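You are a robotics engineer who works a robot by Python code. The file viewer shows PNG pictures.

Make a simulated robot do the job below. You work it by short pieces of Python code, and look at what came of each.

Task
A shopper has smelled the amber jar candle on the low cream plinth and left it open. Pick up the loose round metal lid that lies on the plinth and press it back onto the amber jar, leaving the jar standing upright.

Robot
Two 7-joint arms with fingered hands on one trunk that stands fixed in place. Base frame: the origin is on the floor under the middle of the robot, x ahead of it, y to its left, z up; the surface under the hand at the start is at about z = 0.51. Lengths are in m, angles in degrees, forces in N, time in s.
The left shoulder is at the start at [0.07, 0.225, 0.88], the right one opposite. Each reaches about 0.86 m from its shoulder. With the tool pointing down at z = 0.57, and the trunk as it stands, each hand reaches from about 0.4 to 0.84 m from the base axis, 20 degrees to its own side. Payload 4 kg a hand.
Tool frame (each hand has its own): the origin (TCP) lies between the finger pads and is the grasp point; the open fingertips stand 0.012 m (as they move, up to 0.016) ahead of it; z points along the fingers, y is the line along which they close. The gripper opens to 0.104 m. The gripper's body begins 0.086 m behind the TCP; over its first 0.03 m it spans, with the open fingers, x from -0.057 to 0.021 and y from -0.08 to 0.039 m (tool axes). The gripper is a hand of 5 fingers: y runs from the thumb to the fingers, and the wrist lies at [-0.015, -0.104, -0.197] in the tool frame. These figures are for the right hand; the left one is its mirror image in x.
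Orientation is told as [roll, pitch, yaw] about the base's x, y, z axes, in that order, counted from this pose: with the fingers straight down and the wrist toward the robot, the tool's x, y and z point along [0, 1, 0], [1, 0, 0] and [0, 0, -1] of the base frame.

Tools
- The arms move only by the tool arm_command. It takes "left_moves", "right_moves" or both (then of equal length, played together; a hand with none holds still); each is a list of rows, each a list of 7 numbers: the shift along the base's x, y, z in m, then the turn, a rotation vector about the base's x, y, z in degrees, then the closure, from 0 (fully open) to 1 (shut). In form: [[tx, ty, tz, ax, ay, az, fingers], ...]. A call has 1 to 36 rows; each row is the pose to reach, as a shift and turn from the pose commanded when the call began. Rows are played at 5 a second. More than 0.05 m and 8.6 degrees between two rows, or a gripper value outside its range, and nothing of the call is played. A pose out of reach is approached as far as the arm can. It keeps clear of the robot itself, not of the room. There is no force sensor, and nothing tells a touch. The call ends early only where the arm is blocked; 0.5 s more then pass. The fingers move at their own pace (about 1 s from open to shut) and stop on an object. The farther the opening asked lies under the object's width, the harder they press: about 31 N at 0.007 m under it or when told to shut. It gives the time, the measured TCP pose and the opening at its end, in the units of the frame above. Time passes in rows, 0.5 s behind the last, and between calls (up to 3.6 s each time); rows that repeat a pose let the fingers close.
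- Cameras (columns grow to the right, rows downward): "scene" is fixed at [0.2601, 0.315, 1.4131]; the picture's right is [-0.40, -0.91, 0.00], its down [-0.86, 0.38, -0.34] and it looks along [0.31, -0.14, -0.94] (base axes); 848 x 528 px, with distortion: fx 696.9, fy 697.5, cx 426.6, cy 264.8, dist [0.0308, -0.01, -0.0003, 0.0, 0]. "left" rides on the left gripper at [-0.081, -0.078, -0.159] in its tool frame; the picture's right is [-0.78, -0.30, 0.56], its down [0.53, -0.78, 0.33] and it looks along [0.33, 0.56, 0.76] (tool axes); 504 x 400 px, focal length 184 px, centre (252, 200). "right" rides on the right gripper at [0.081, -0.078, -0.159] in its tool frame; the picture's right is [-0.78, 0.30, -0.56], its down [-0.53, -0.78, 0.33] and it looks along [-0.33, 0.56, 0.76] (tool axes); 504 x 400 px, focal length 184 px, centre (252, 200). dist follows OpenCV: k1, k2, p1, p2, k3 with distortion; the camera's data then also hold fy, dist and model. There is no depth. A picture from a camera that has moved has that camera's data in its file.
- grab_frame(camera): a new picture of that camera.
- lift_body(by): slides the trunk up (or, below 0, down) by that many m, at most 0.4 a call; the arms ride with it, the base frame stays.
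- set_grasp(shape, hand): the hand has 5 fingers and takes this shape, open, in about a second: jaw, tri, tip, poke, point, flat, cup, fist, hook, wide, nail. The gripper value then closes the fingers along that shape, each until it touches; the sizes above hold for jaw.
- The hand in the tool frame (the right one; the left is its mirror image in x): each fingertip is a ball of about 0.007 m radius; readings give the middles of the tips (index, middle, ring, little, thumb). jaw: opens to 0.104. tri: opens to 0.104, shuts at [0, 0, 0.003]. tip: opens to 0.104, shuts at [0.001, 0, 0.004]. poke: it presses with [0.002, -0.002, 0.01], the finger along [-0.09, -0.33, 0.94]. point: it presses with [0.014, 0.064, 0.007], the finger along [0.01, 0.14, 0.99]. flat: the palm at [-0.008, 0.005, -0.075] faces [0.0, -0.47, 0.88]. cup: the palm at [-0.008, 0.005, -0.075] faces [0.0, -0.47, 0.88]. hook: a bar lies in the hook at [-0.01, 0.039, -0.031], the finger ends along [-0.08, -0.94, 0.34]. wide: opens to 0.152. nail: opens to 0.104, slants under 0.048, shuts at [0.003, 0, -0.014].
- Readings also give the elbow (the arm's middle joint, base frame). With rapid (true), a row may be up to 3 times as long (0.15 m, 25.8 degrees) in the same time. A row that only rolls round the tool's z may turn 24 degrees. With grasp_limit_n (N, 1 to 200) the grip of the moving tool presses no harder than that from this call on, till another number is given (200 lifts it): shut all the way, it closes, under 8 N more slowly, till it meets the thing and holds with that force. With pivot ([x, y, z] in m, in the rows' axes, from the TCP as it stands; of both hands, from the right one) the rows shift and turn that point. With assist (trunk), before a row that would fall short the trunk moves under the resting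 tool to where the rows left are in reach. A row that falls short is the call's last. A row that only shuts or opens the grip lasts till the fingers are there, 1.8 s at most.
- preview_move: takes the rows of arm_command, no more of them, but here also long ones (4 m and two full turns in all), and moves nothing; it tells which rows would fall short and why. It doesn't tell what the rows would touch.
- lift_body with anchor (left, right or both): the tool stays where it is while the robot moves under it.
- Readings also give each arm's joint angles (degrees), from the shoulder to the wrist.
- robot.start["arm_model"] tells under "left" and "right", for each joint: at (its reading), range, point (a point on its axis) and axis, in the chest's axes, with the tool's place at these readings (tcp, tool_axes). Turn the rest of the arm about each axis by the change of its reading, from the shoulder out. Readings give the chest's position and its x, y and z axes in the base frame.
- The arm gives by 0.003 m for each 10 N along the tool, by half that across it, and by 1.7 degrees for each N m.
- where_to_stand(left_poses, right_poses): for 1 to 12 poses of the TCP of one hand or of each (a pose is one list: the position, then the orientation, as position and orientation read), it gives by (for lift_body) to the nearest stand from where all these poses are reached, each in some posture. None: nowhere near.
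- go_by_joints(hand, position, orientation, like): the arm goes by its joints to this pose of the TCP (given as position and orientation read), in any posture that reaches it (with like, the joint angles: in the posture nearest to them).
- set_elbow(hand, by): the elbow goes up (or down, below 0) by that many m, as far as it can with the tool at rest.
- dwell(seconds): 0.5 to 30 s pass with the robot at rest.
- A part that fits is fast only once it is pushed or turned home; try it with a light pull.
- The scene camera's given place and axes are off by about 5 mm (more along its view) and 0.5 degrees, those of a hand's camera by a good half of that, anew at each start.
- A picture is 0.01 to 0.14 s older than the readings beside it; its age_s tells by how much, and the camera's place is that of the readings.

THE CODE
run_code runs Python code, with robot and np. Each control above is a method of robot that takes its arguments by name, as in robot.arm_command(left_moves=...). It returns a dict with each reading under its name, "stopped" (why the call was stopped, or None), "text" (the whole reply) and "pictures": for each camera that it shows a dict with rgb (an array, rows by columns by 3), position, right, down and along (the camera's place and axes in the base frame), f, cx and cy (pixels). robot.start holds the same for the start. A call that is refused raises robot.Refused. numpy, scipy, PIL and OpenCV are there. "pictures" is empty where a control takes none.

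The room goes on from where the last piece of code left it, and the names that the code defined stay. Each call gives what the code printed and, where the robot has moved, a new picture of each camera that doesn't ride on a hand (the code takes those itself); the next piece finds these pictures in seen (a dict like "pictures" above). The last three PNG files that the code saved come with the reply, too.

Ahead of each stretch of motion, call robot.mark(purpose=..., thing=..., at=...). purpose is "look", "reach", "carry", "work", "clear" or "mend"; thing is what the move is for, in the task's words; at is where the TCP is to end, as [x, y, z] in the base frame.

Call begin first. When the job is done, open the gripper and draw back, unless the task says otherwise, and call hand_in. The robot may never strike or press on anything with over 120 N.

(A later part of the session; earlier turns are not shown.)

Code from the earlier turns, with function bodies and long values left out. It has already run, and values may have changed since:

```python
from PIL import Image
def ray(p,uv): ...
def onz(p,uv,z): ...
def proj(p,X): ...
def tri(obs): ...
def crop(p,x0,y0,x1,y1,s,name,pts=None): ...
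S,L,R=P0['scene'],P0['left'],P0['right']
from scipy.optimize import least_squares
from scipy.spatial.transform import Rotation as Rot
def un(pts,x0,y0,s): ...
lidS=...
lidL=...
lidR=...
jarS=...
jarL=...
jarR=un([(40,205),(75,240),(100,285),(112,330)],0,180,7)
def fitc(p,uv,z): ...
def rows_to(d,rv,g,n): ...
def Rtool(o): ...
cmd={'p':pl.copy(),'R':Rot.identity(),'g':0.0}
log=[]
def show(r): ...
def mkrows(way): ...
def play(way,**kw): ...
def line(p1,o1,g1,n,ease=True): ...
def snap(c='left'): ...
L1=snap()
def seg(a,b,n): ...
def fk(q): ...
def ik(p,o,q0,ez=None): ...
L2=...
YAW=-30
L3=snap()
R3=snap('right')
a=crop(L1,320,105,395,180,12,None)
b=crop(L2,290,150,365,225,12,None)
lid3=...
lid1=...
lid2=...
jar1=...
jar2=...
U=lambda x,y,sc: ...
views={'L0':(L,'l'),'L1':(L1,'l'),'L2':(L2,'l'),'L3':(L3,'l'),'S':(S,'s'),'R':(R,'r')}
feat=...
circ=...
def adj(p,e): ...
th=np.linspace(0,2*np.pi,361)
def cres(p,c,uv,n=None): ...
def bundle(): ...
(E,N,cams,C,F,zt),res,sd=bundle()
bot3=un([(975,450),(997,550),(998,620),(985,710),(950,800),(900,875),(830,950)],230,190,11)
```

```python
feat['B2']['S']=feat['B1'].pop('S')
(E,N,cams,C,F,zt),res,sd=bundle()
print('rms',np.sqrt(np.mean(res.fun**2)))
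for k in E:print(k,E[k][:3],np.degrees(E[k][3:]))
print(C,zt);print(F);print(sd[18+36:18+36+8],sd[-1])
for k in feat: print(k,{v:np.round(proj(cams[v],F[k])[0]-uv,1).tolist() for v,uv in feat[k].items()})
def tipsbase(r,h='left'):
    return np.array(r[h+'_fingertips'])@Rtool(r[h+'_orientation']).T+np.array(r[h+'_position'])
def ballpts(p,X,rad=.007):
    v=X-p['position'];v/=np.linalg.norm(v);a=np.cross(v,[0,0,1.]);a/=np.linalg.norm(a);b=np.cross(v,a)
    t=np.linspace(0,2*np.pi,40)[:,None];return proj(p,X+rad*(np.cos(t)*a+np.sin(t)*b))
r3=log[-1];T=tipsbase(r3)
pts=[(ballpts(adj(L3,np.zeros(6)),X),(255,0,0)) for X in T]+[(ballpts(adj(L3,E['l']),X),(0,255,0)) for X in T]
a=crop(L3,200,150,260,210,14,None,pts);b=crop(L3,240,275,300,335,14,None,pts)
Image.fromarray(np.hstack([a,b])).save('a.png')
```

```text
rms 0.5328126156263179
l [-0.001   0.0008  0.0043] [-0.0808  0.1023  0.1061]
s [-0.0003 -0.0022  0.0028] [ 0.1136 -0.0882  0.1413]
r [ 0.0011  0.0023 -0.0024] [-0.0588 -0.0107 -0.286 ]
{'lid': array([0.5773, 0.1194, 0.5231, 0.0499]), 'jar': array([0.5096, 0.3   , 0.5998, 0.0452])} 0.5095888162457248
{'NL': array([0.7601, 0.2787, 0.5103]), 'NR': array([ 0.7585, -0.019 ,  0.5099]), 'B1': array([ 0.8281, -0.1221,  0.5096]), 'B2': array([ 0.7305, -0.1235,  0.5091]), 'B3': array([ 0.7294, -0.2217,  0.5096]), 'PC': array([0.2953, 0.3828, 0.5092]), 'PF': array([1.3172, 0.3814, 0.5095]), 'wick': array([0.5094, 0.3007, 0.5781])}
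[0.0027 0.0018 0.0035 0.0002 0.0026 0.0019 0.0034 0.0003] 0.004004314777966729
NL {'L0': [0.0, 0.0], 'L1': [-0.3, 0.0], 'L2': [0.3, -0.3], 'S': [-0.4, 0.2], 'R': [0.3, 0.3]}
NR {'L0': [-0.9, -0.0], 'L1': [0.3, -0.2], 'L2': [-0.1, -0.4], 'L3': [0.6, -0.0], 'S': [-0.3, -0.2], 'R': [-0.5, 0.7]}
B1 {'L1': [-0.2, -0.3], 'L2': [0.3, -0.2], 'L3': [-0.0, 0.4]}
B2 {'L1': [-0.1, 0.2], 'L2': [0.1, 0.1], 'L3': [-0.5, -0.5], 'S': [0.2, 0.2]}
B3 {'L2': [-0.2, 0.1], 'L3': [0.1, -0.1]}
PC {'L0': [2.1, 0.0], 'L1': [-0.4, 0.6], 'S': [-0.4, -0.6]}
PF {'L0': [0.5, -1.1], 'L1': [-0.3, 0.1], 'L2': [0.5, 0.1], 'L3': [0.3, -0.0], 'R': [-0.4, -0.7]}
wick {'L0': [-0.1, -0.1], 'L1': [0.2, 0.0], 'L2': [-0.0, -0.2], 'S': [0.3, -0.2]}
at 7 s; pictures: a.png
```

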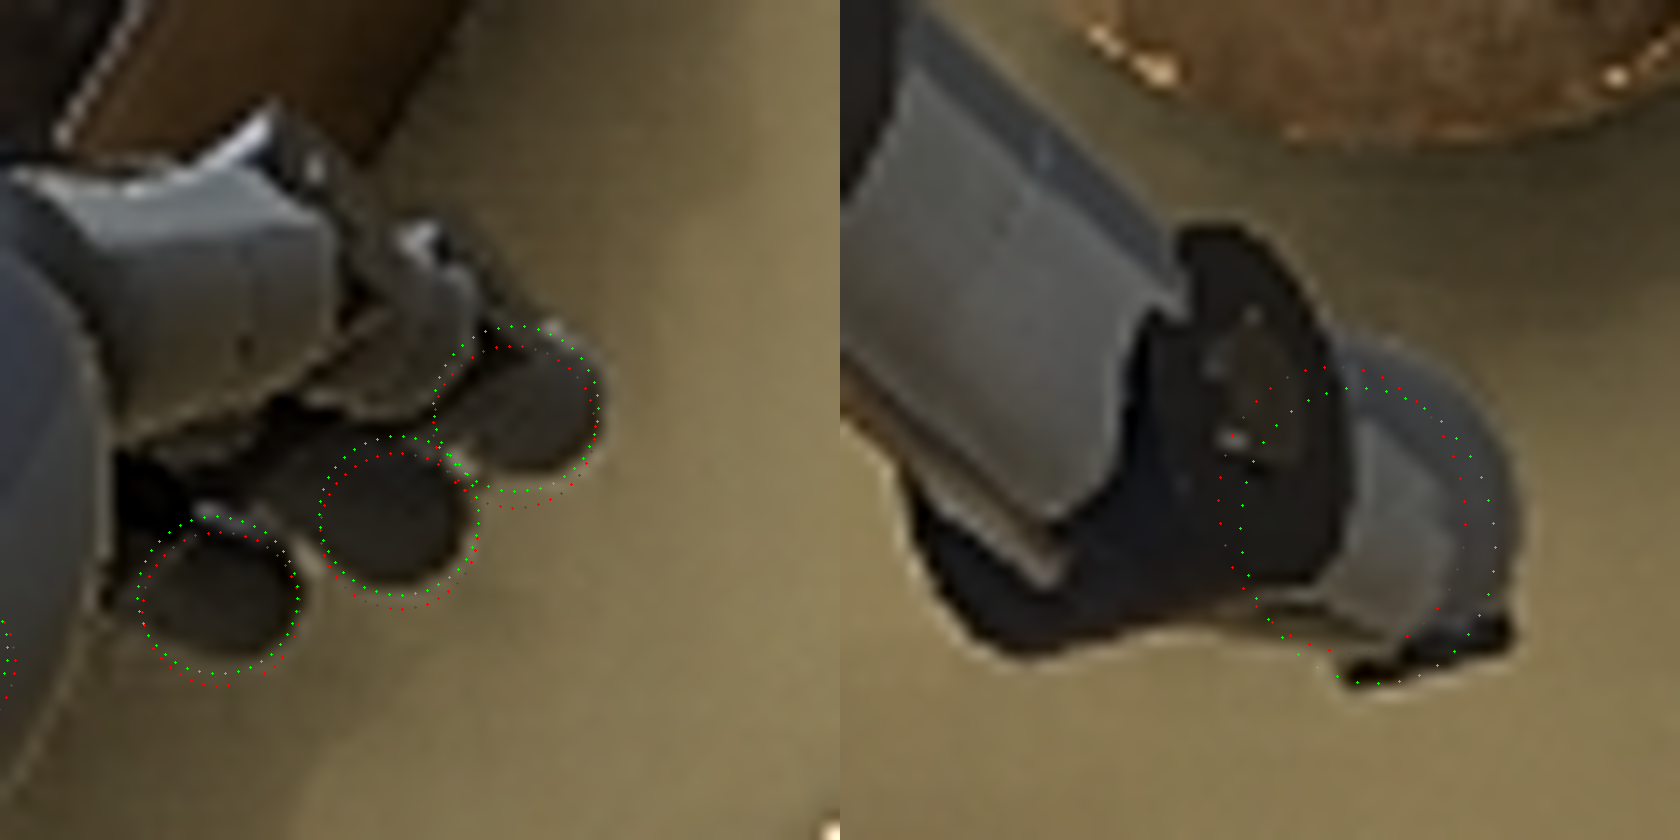

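```python
gp=np.array([.5755,.1172,.5228])
robot.mark(purpose='reach',thing='round metal lid',at=gp.tolist())
r=play(line(gp,[0,0,YAW],0.22,5))
L4=snap(); c4=adj(L4,E['l'])
def ring(c,dz=0,rad=None,n=90):
    t=np.linspace(0,2*np.pi,n);rad=c[3] if rad is None else rad
    return np.c_[c[0]+rad*np.cos(t),c[1]+rad*np.sin(t),np.full(n,c[2]+dz)]
print(tipsbase(r))
crop(L4,195,150,345,335,6,'a.png',[(proj(c4,ring(C['lid'])),(0,255,0))])
```

```text
stopped None t 8.9 pos [0.5757, 0.1162, 0.5222] ori [-0.2, 0.1, -30.0] w 0.1181
 tips [[-0.0058, 0.06, 0.0002], [0.0107, 0.0615, 0.0019], [0.0273, 0.0646, -0.0024], [0.043, 0.061, -0.0217], [0.0003, -0.0528, 0.0023]] 
 joints [53.5, 38.7, -68.2, 96.8, 46.4, -56.8, 27.2] elbow [0.2924, 0.415, 0.7269] chest [-0.001, -0.0002, 0.8799]
[[0.6248 0.0812 0.5219]
 [0.6343 0.0947 0.5202]
 [0.6453 0.1075 0.5244]
 [0.6501 0.123  0.5436]
 [0.5301 0.1429 0.52  ]]
at 9 s; pictures: scene, a.png
```

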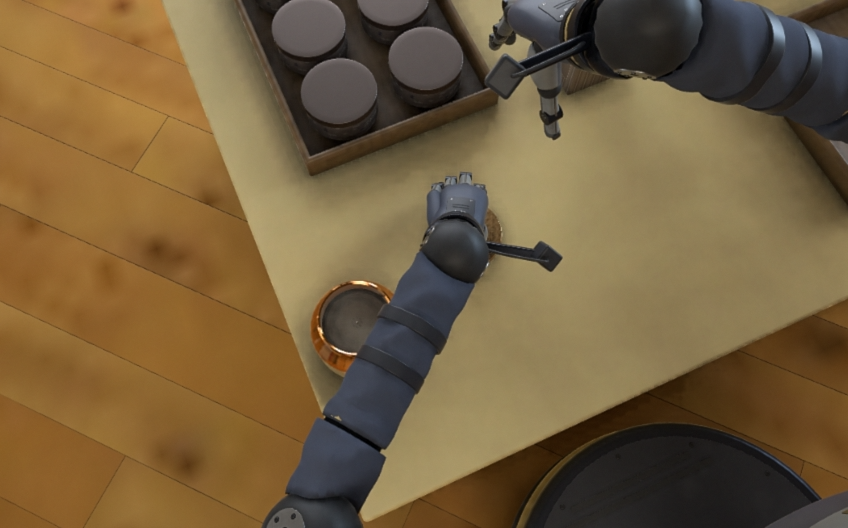

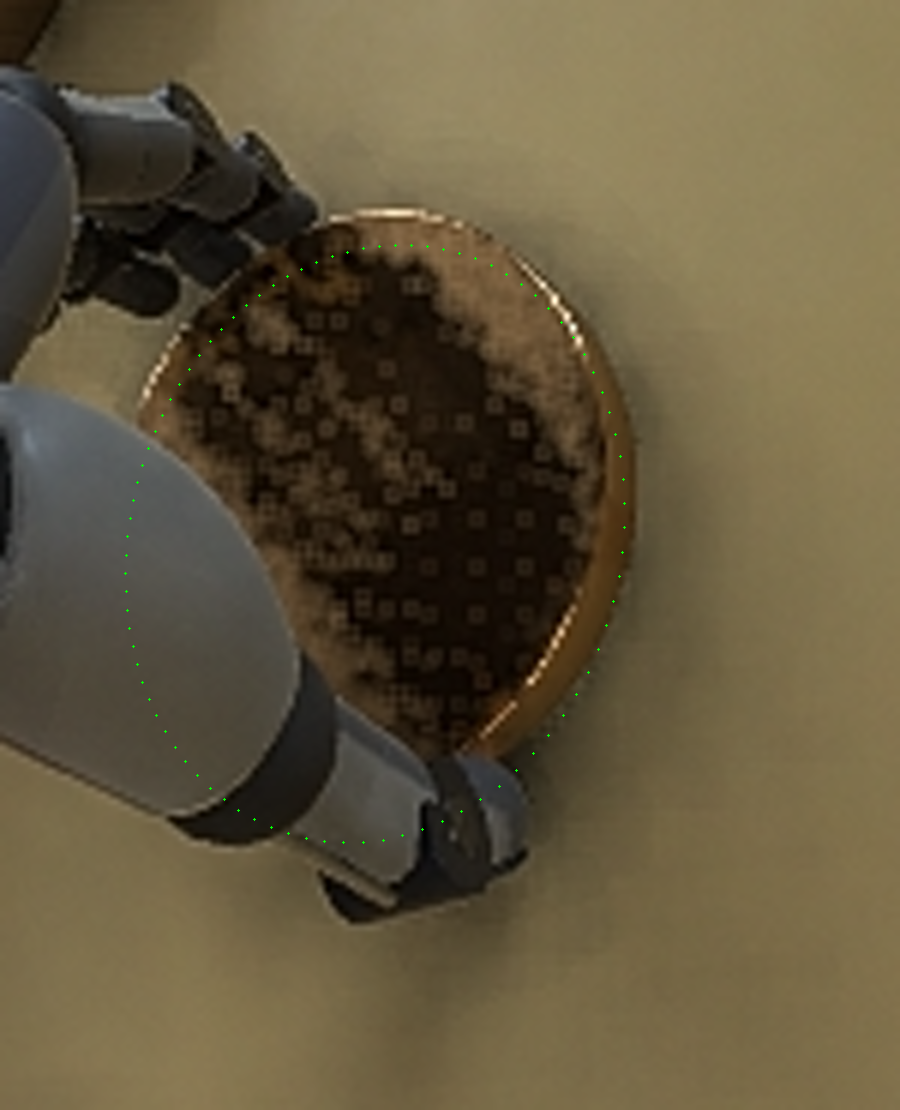

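```python
L5=snap(); c5=adj(L5,E['l']); R5=snap('right')
print(L4['position'],L5['position'])
lid4=un([(147,395),(165,355),(185,328),(335,220),(380,213),(420,214),(460,226),(525,262),(555,298),(578,338),(600,400),(607,460),(598,540),(572,615),(550,655),(530,683),(510,712),(485,738)],195,150,6)
def fitlid(p,uv,c0,rad=None,tilt=True):
    rad=C['lid'][3] if rad is None else rad
    f=lambda x:cres(p,[*x[:3],rad],uv,x[3:5] if tilt else None)
    r=least_squares(f,[*c0[:3],0,0] if tilt else c0[:3],x_scale=[.001]*3+([.02]*2 if tilt else []))
    return r.x,np.std(r.fun),np.sqrt(np.diag(np.linalg.inv(r.jac.T@r.jac)))*np.std(r.fun)
print(fitlid(c4,lid4,C['lid']));print(fitlid(c4,lid4,C['lid'],tilt=False))
a=crop(L5,195,150,345,335,6,None,[(proj(c4,ring([*fitlid(c4,lid4,C['lid'],tilt=False)[0],.0499])),(0,255,0))]+[(ballpts(c4,X),(255,0,0)) for X in tipsbase(r)])
Image.fromarray(a).save('a.png')
crop(R5,80,190,200,310,8,'b.png',[(proj(cams['R'],ring(C['lid'])),(0,255,0))])
crop(seen['scene'],400,160,530,290,8,'c.png',[(proj(cams['S'],ring(C['lid'])),(0,255,0))])
```

```text
[0.4677 0.0847 0.6822] [0.4677 0.0847 0.6822]
(array([ 0.5817,  0.1156,  0.5265, -0.0101,  0.0159]), np.float64(0.20905941410850262), array([0.0006, 0.0001, 0.0011, 0.0106, 0.0084]))
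(array([0.5823, 0.1155, 0.5253]), np.float64(0.23004574059131766), array([0.0002, 0.0001, 0.0003]))
at 9 s; pictures: a.png, b.png, c.png
```

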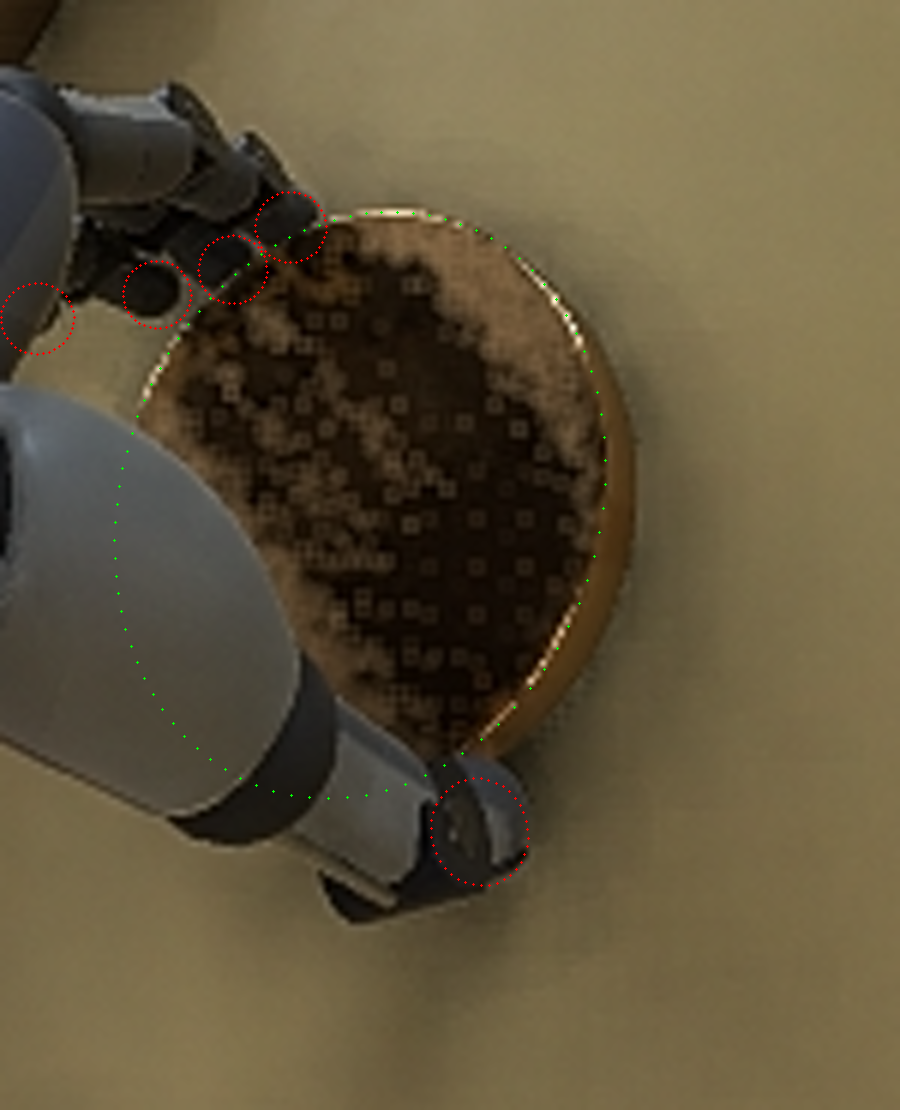

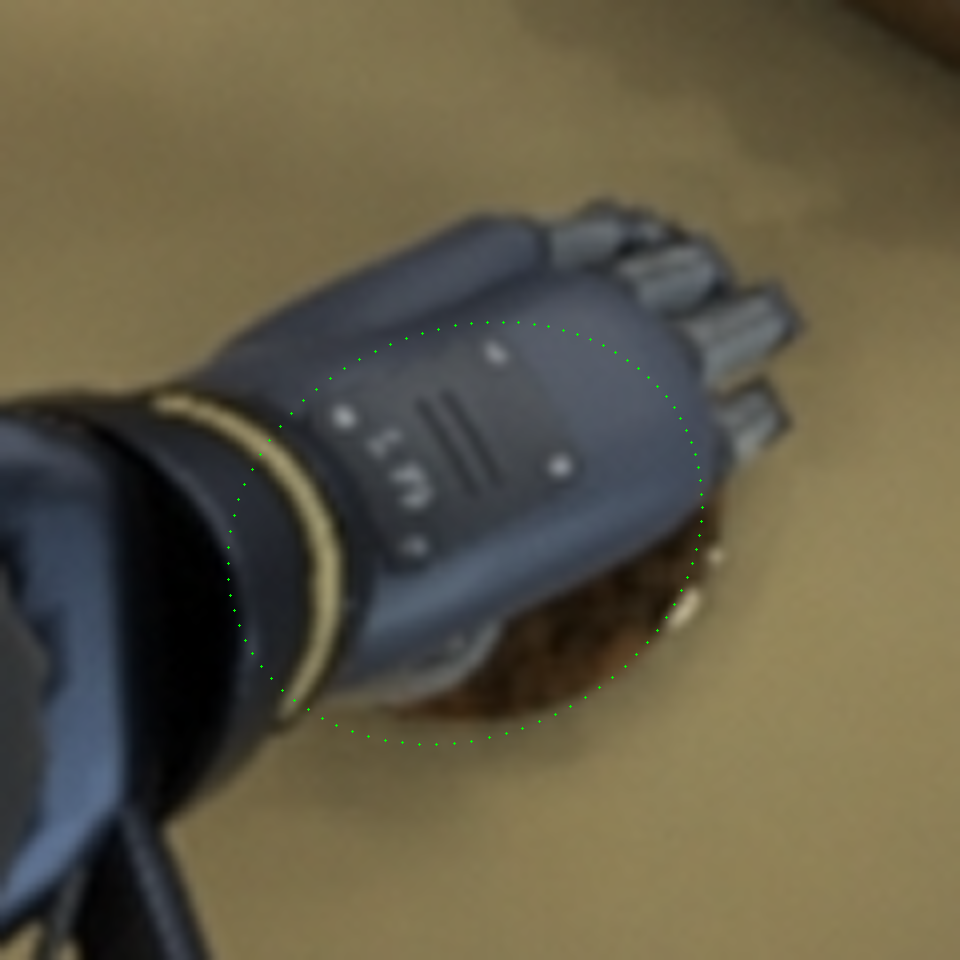

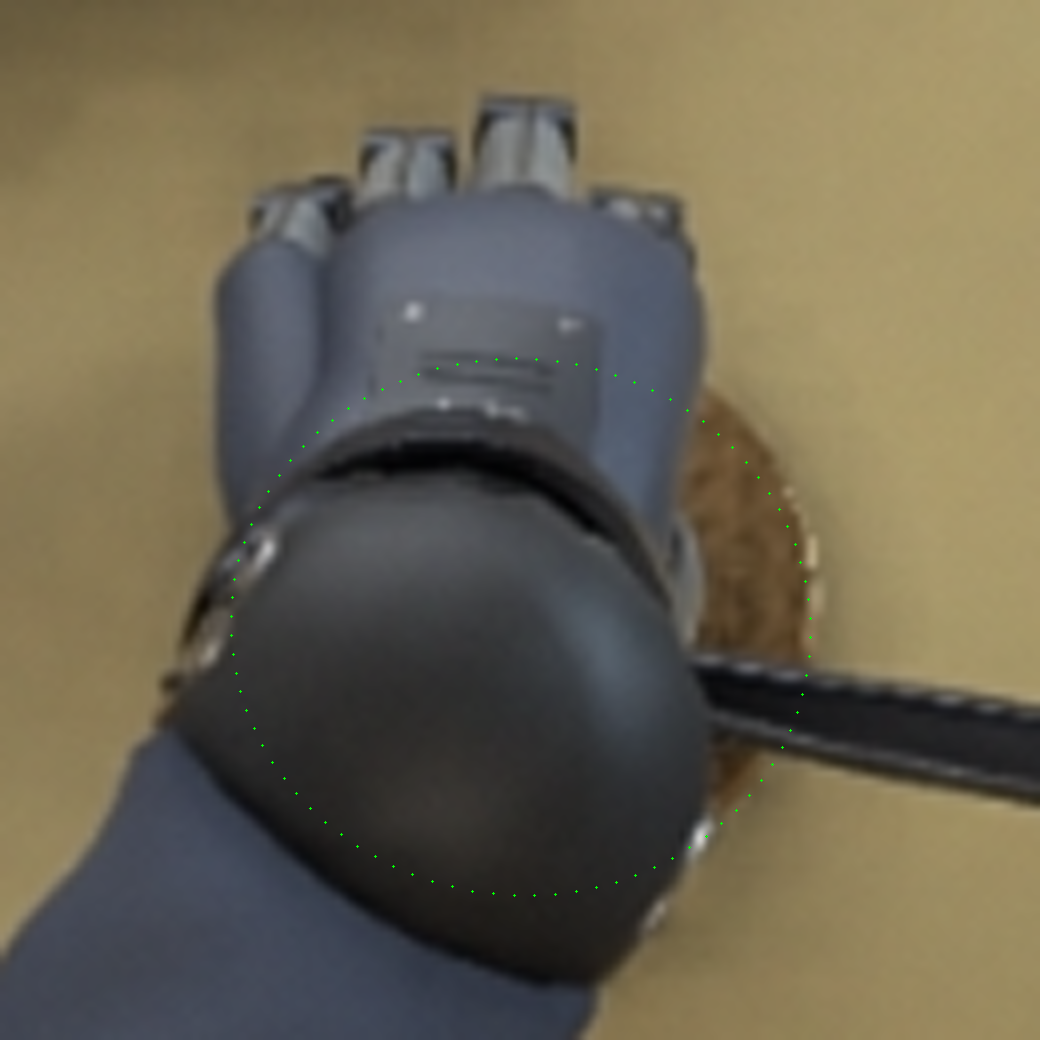

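```python
r=play([(gp,[0,0,YAW],0.46)])
L6=snap(); c6=adj(L6,E['l'])
print(tipsbase(r))
crop(L6,195,150,345,335,6,'a.png',[(ballpts(c6,X),(255,0,0)) for X in tipsbase(r)])
```

```text
stopped None t 10.5 pos [0.5769, 0.1173, 0.5242] ori [-0.1, 0.3, -30.0] w 0.0953
 tips [[-0.006, 0.0556, 0.004], [0.0121, 0.0558, 0.0036], [0.0266, 0.0507, -0.0002], [0.043, 0.0497, -0.0156], [-0.0006, -0.0529, 0.0026]] 
 joints [53.8, 38.7, -68.2, 96.8, 46.7, -57.2, 27.1] elbow [0.2924, 0.4166, 0.7274] chest [-0.0013, -0.0003, 0.8799]
[[0.622  0.0843 0.5199]
 [0.6313 0.0999 0.5203]
 [0.6341 0.115  0.5241]
 [0.6415 0.1297 0.5395]
 [0.5308 0.1432 0.5219]]
at 10 s; pictures: scene, a.png
```

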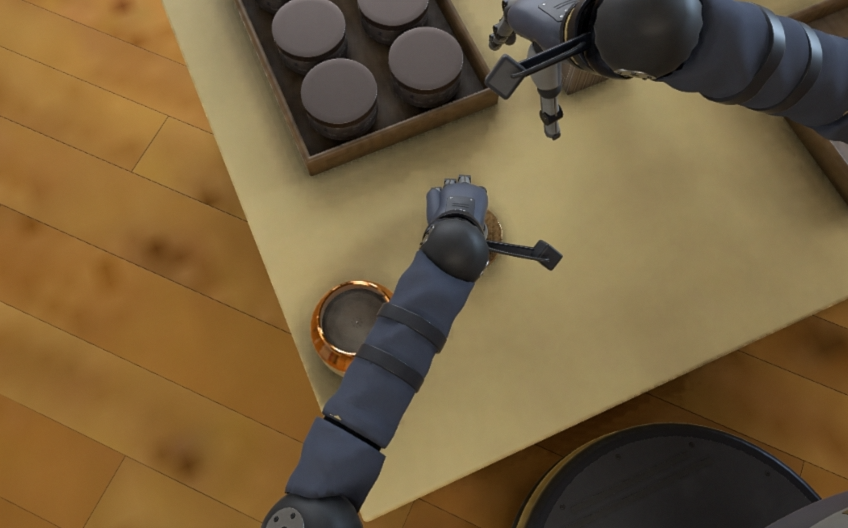

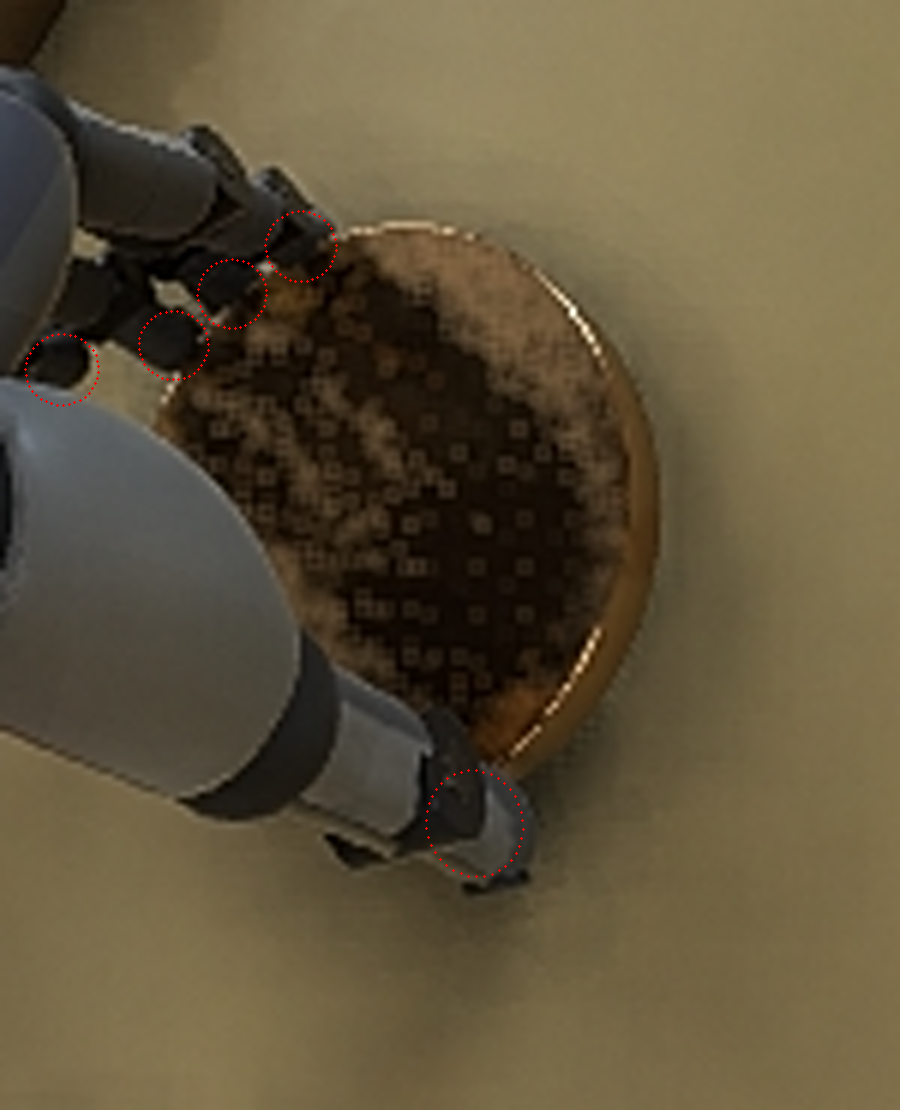

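```python
lid6=un([(172,385),(352,233),(385,227),(420,227),(450,232),(535,270),(555,292),(575,316),(597,348),(622,410),(631,480),(622,560),(597,632),(582,665),(565,692),(548,713),(513,753)],195,150,6)
print(fitlid(c6,lid6,C['lid']));print(fitlid(c6,lid6,C['lid'],tilt=False))
robot.mark(purpose='carry',thing='round metal lid onto the amber jar',at=[.5096,.300,.605])
o=[0,0,YAW]
way=[(gp+[0,0,dz],o,.46) for dz in(.006,.018,.038,.06)]
r=play(way)
L7=snap(); c7=adj(L7,E['l'])
crop(L7,195,150,345,335,6,'a.png',[(ballpts(c7,X),(255,0,0)) for X in tipsbase(r)])
```

```text
(array([0.5786, 0.117 , 0.524 , 0.0078, 0.013 ]), np.float64(0.19558350106776887), array([0.0006, 0.0001, 0.0011, 0.0107, 0.0087]))
(array([0.5784, 0.117 , 0.5241]), np.float64(0.22719568991444655), array([0.0002, 0.0001, 0.0004]))
stopped None t 11.8 pos [0.5771, 0.1181, 0.5826] ori [-0.1, 0.1, -30.0] w 0.0946
 tips [[-0.0067, 0.0543, 0.0039], [0.0119, 0.054, 0.0038], [0.028, 0.0491, 0.0007], [0.0417, 0.0485, -0.0155], [0.0008, -0.0558, 0.0037]] 
 joints [58.4, 40.1, -65.3, 101.2, 51.3, -63.8, 27.2] elbow [0.2982, 0.4239, 0.7501] chest [-0.001, -0.0001, 0.8799]
at 12 s; pictures: scene, a.png
```

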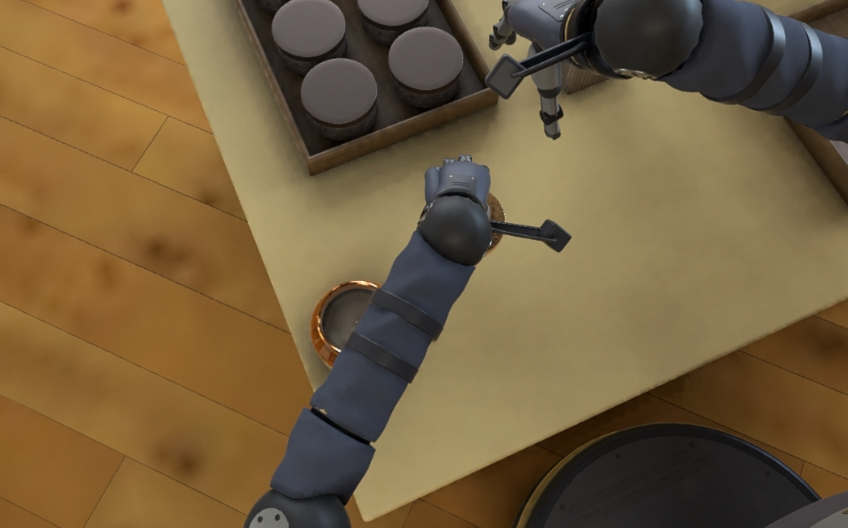

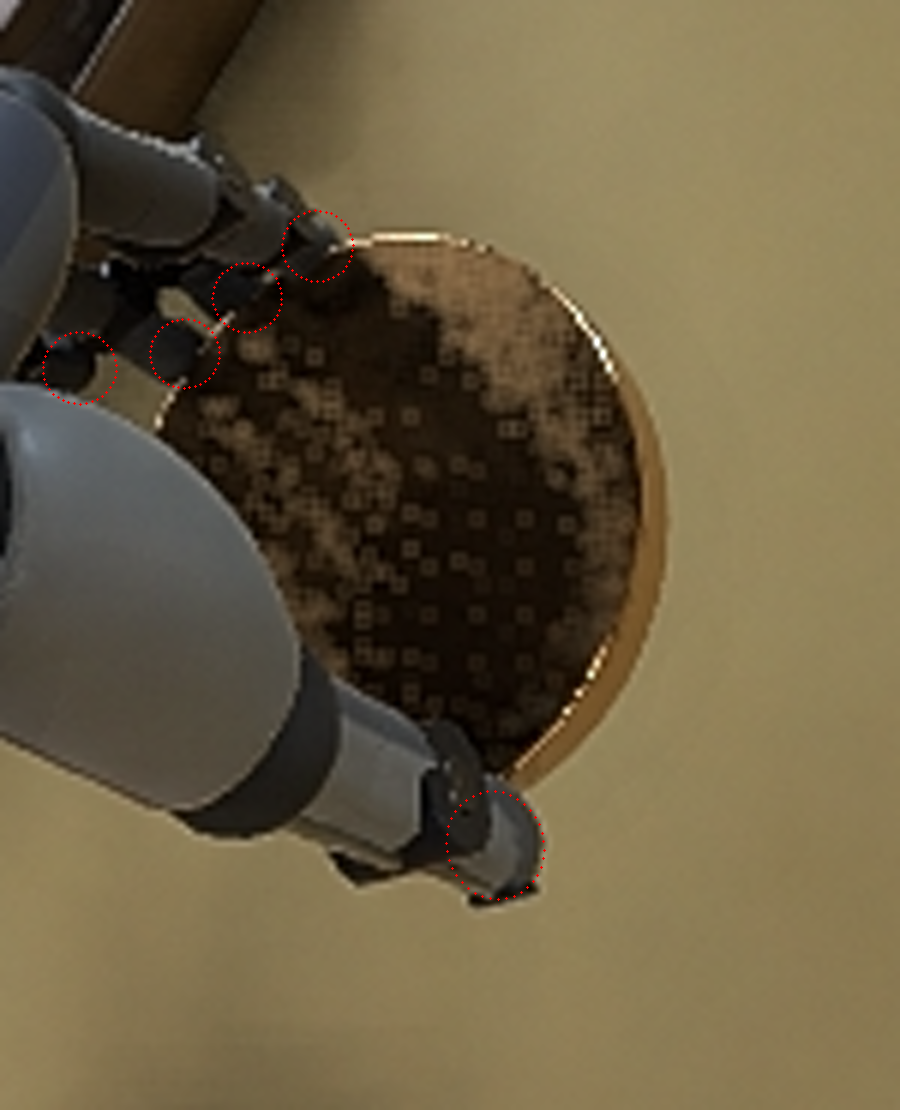

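```python
lid7=un([(160,420),(222,322),(340,248),(385,237),(420,237),(465,243),(555,287),(580,315),(597,342),(610,368),(633,430),(641,500),(632,575),(603,650),(592,678),(578,698),(566,712),(540,745),(515,772)],195,150,6)
print(fitlid(c7,lid7,C['lid']+[0,0,.06,0]));x7=fitlid(c7,lid7,C['lid']+[0,0,.06,0],tilt=False);print(x7)
off=x7[0]-np.array(r['left_position']);print('lid top centre - TCP',off)
tg=np.array([C['jar'][0]-off[0],C['jar'][1]-off[1],.636]);print(tg)
n=8;way=[]
for i in range(1,n+1):
    t=i/n;e=3*t*t-2*t**3;e=.3*t+.7*e
    p=cmd['p']+(tg-cmd['p'])*e
    p[2]=cmd['p'][2]+(tg[2]-cmd['p'][2])*(1-(1-t)**3)+.02*np.sin(np.pi*t)
    way.append((p,o,.46));print(np.round(p,3),round(np.linalg.norm(p[:2]-C['jar'][:2]),3))
pv=robot.preview_move(left_moves=mkrows(way+seg(way[-1],(tg-[0,0,.05],o,.46),3)));print(pv['text'].split('\n')[0])
if 'every row' in pv['text'] and np.linalg.norm(off)<.008:
    r=play(way)
    L8=snap(); c8=adj(L8,E['l']);R8=snap('right')
    crop(L8,195,150,375,335,6,'a.png',[(proj(c8,ring(C['jar'])),(0,255,0))])
    crop(R8,0,150,150,330,6,'b.png',[(proj(cams['R'],ring(C['jar'])),(0,255,0))])
```

```text
(array([0.5778, 0.1203, 0.5847, 0.0026, 0.0438]), np.float64(0.23764762991304408), array([0.0006, 0.0001, 0.0012, 0.0115, 0.0092]))
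(array([0.5781, 0.1202, 0.5835]), np.float64(0.3978838585175432), array([0.0003, 0.0002, 0.0006]))
lid top centre - TCP [0.001  0.0021 0.0009]
[0.5086 0.2979 0.636 ]
[0.571 0.129 0.608] 0.181
[0.563 0.151 0.628] 0.159
[0.553 0.178 0.641] 0.13
[0.542 0.208 0.649] 0.098
[0.531 0.238 0.652] 0.066
[0.521 0.265 0.649] 0.037
[0.513 0.286 0.644] 0.015
[0.509 0.298 0.636] 0.002
every row is in reach
stopped None t 13.8 pos [0.5084, 0.2988, 0.6362] ori [-0.1, 0.1, -30.1] w 0.0937
 tips [[-0.0054, 0.0514, 0.0044], [0.0108, 0.0516, 0.0038], [0.0271, 0.0474, 0.0012], [0.0417, 0.0485, -0.0155], [0.0015, -0.0571, 0.0013]] 
 joints [53.9, 72.9, -56.4, 113.2, 75.3, -56.1, 8.5] elbow [0.1662, 0.5335, 0.8226] chest [-0.0011, 0.0, 0.879]
at 14 s; pictures: scene, a.png, b.png
```

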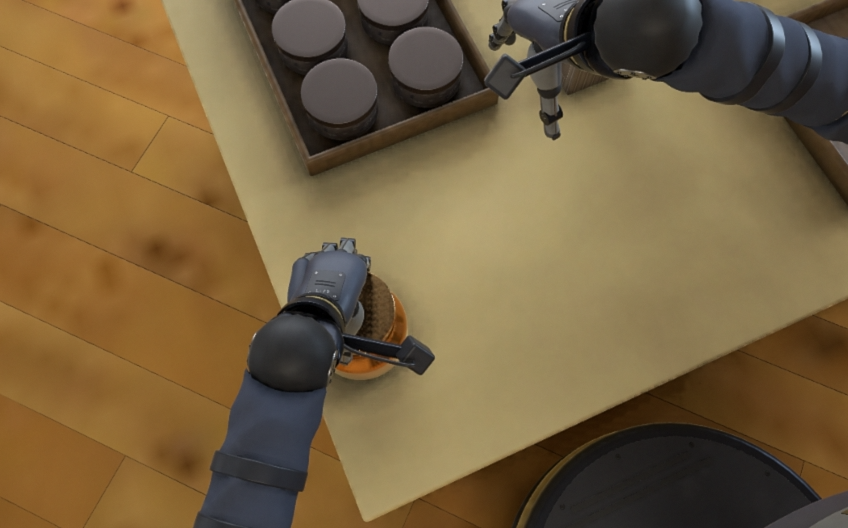

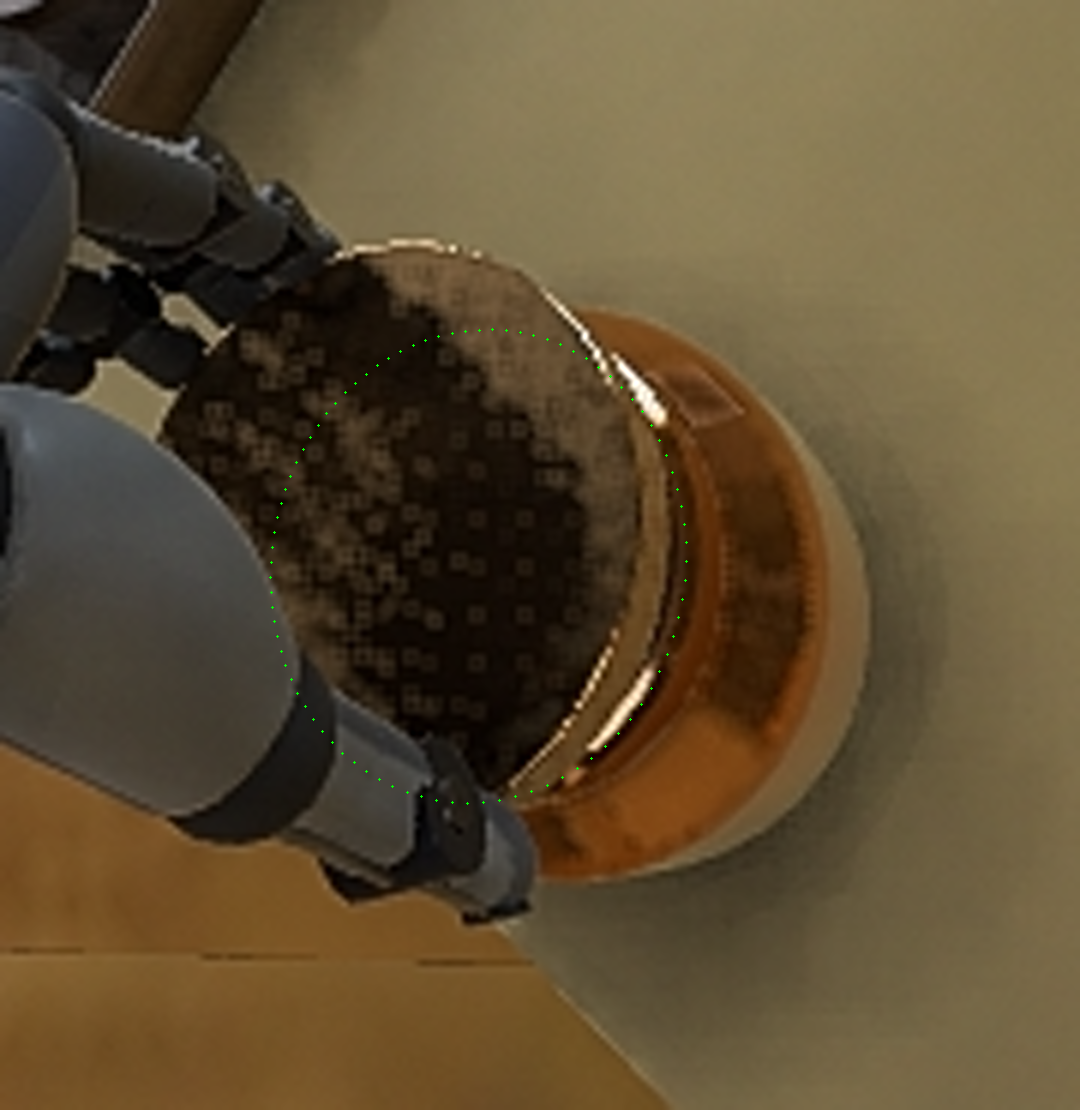

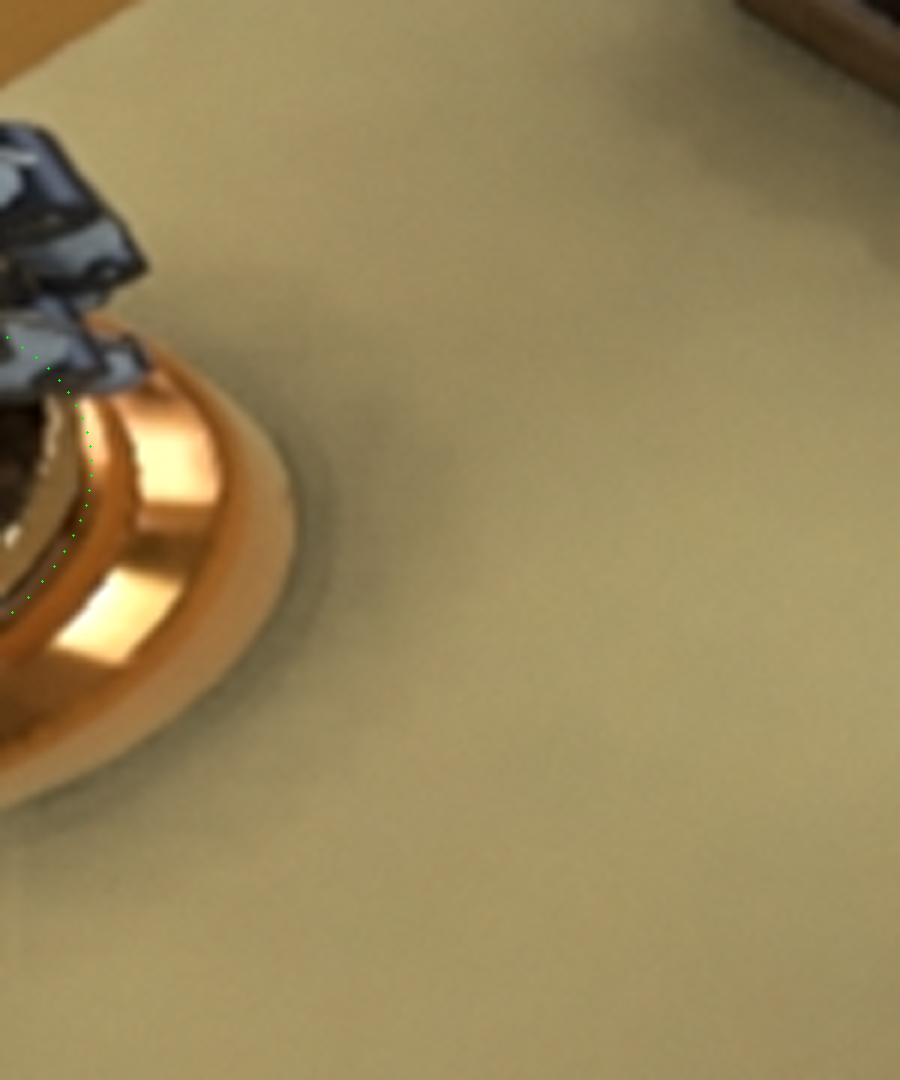

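```python
S8=seen['scene']
crop(L8,210,180,330,295,10,'a.png')
crop(S8,325,255,425,390,9,'b.png')
crop(R8,0,195,60,275,14,'c.png')
```

```text
at 14 s; pictures: a.png, b.png, c.png
```

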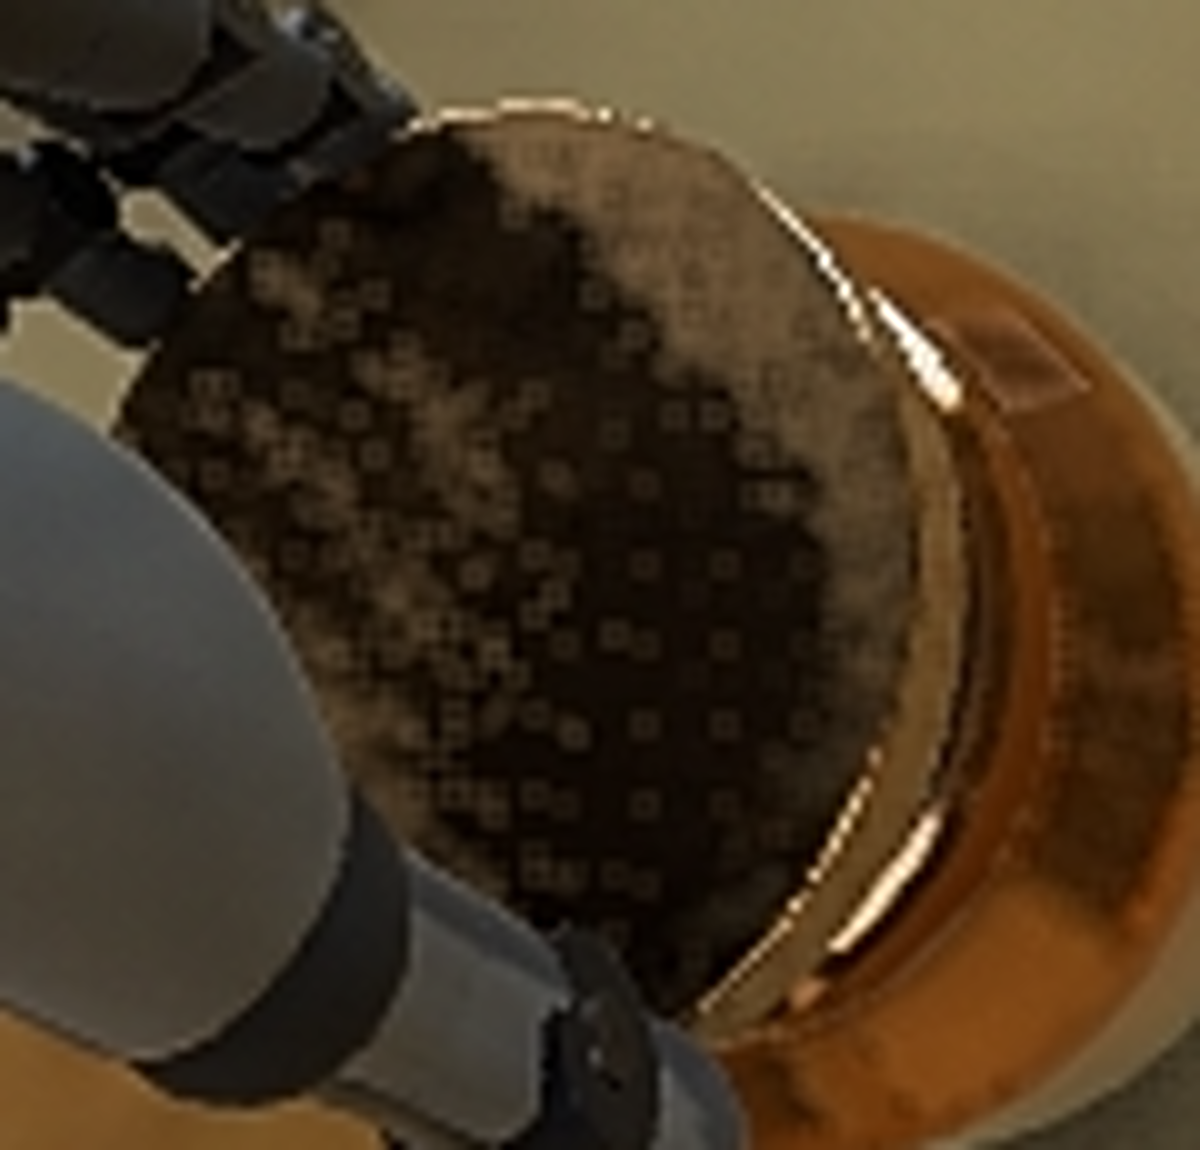

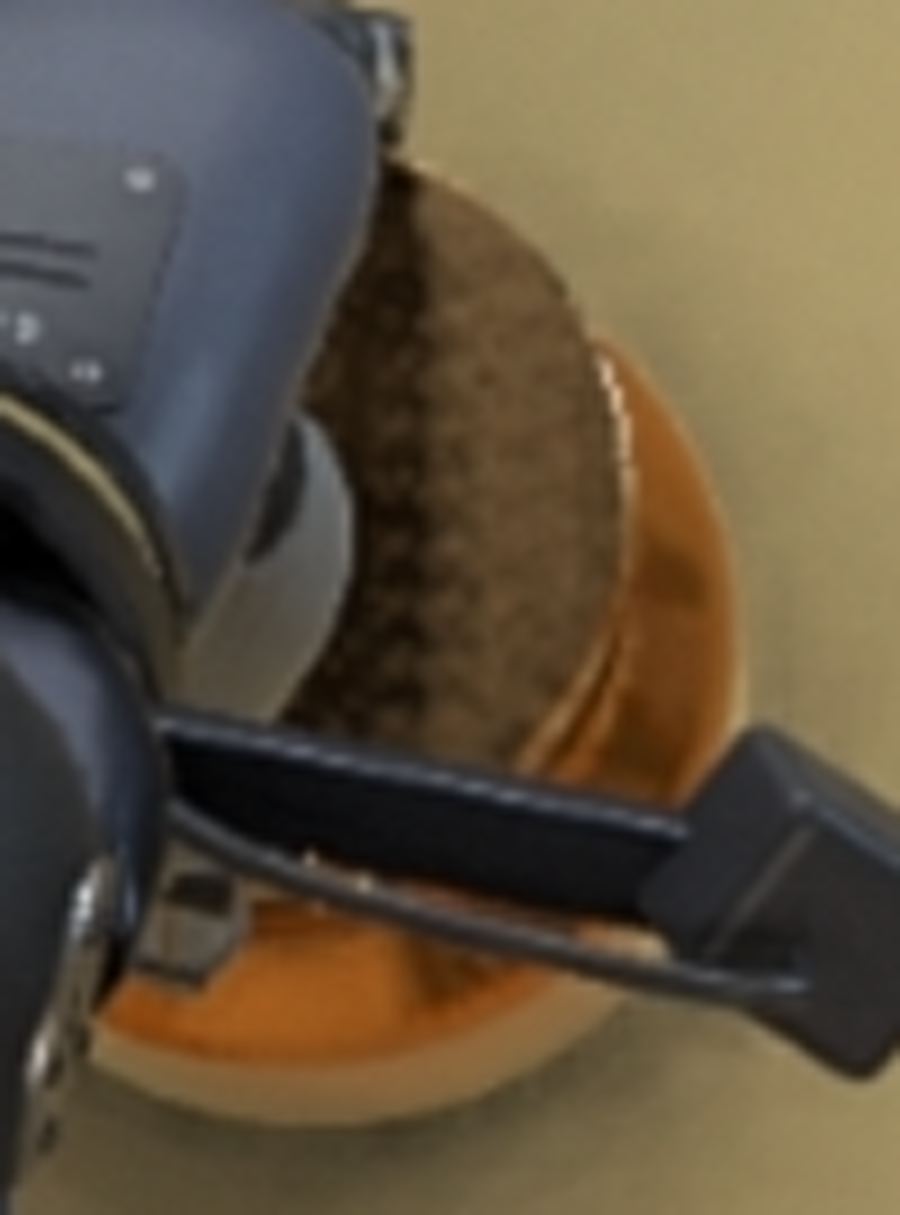

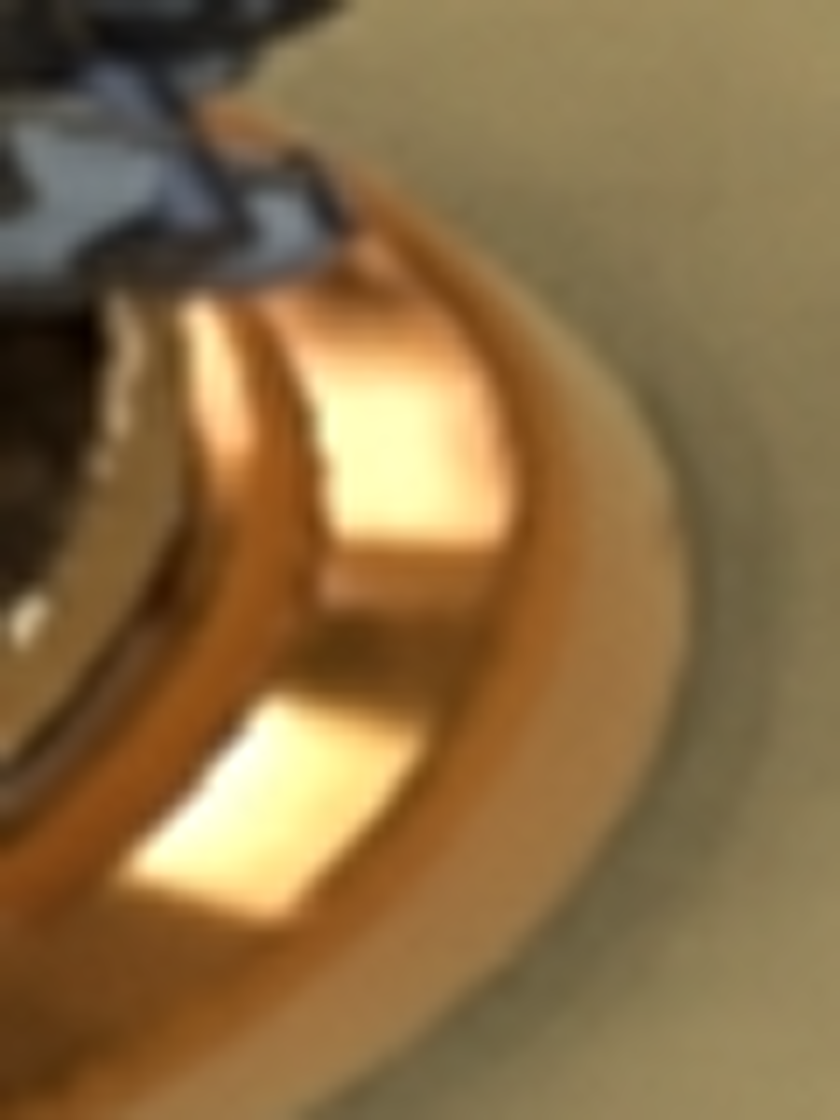

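```python
lid8=un([(125,405),(150,355),(200,288),(232,250),(425,123),(480,114),(540,105),(605,114),(645,123),(765,192),(795,225),(822,258),(845,295),(865,330),(897,400),(915,520),(910,630),(875,758),(858,795),(835,835),(814,875),(796,905),(770,940),(740,975),(708,1008)],210,180,10)
lid8S=un([(420,165),(470,195),(550,268),(603,370),(618,420),(626,470),(624,550),(590,660),(530,750)],325,255,9)
lid8R=un([(122,310),(127,350),(118,420),(104,462),(28,625)],0,195,14)
jar8=un([(890,315),(920,355),(945,395),(930,830),(900,875),(870,915),(840,945),(805,995)],210,180,10)
g=C['lid'].copy();g[:3]=[.51,.3,.637]
print(fitlid(c8,lid8,g));print(fitlid(c8,lid8,g,tilt=False))
def multi(obs,g,tilt=True):
    f=lambda x:np.concatenate([cres(p,[*x[:3],C['lid'][3]],uv,x[3:5] if tilt else None)*w for p,uv,w in obs])
    r=least_squares(f,[*g[:3],0,0] if tilt else g[:3],x_scale=.001)
    return r.x,np.std(r.fun),np.sqrt(np.diag(np.linalg.inv(r.jac.T@r.jac)))*np.std(r.fun)
obs=[(c8,lid8,1),(cams['S'],lid8S,.7),(cams['R'],lid8R,.5)]
print(multi(obs,g));print(multi(obs,g,False))
print('jar radii',np.linalg.norm(onz(c8,jar8,C['jar'][2])[:,:2]-C['jar'][:2],axis=1),C['jar'])
print('lid3 check',fitlid(cams['L3'],lid3,C['lid']))
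print(r['left_position'],cmd['p'])
```

```text
(array([ 0.5088,  0.3003,  0.6386, -0.0165,  0.0269]), np.float64(0.24015887725135013), array([0.0005, 0.0001, 0.0011, 0.0102, 0.0086]))
(array([0.5098, 0.3002, 0.6365]), np.float64(0.2832882417833273), array([0.0002, 0.0001, 0.0003]))
(array([0.5101, 0.3005, 0.6361, 0.008 , 0.0293]), np.float64(0.51727619721814), array([0.0004, 0.0001, 0.0008, 0.0099, 0.0151]))
(array([0.51  , 0.3005, 0.6358]), np.float64(0.5563752627830207), array([0.0002, 0.0002, 0.0005]))
jar radii [0.0479 0.0473 0.0469 0.044  0.0438 0.044  0.0441 0.0459] [0.5096 0.3    0.5998 0.0452]
lid3 check (array([ 0.5772,  0.1194,  0.5232, -0.0025, -0.0136]), np.float64(0.23872931167659145), array([0.0002, 0.0001, 0.0004, 0.0067, 0.0073]))
[0.5084, 0.2988, 0.6362] [0.5086 0.2979 0.636 ]
at 14 s; pictures: none, as the robot has not moved
```

```python
o2=[-1.6,0,YAW]
base=np.array([.5086,.2978,0])
way=[(base+[0,0,z],oo,.46) for z,oo in((.628,[-.8,0,YAW]),(.620,o2),(.615,o2),(.611,o2),(.608,o2))]
r=play(way)
L9=snap(); c9=adj(L9,E['l']);R9=snap('right')
crop(L9,195,150,375,335,6,'a.png',[(proj(c9,ring(C['jar'])),(0,255,0))])
crop(R9,0,195,60,275,12,'c.png')
```

```text
stopped None t 15.2 pos [0.5087, 0.2977, 0.6074] ori [-1.5, 0.0, -30.0] w 0.0939
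 tips [[-0.0052, 0.0536, 0.0049], [0.0111, 0.0529, 0.0047], [0.0271, 0.0474, 0.0012], [0.0417, 0.0485, -0.0155], [0.0015, -0.0571, 0.0013]] 
 joints [50.6, 72.5, -57.6, 111.6, 74.6, -51.9, 7.6] elbow [0.164, 0.5342, 0.8167] chest [-0.0011, -0.0001, 0.879]
at 15 s; pictures: scene, a.png, c.png
```

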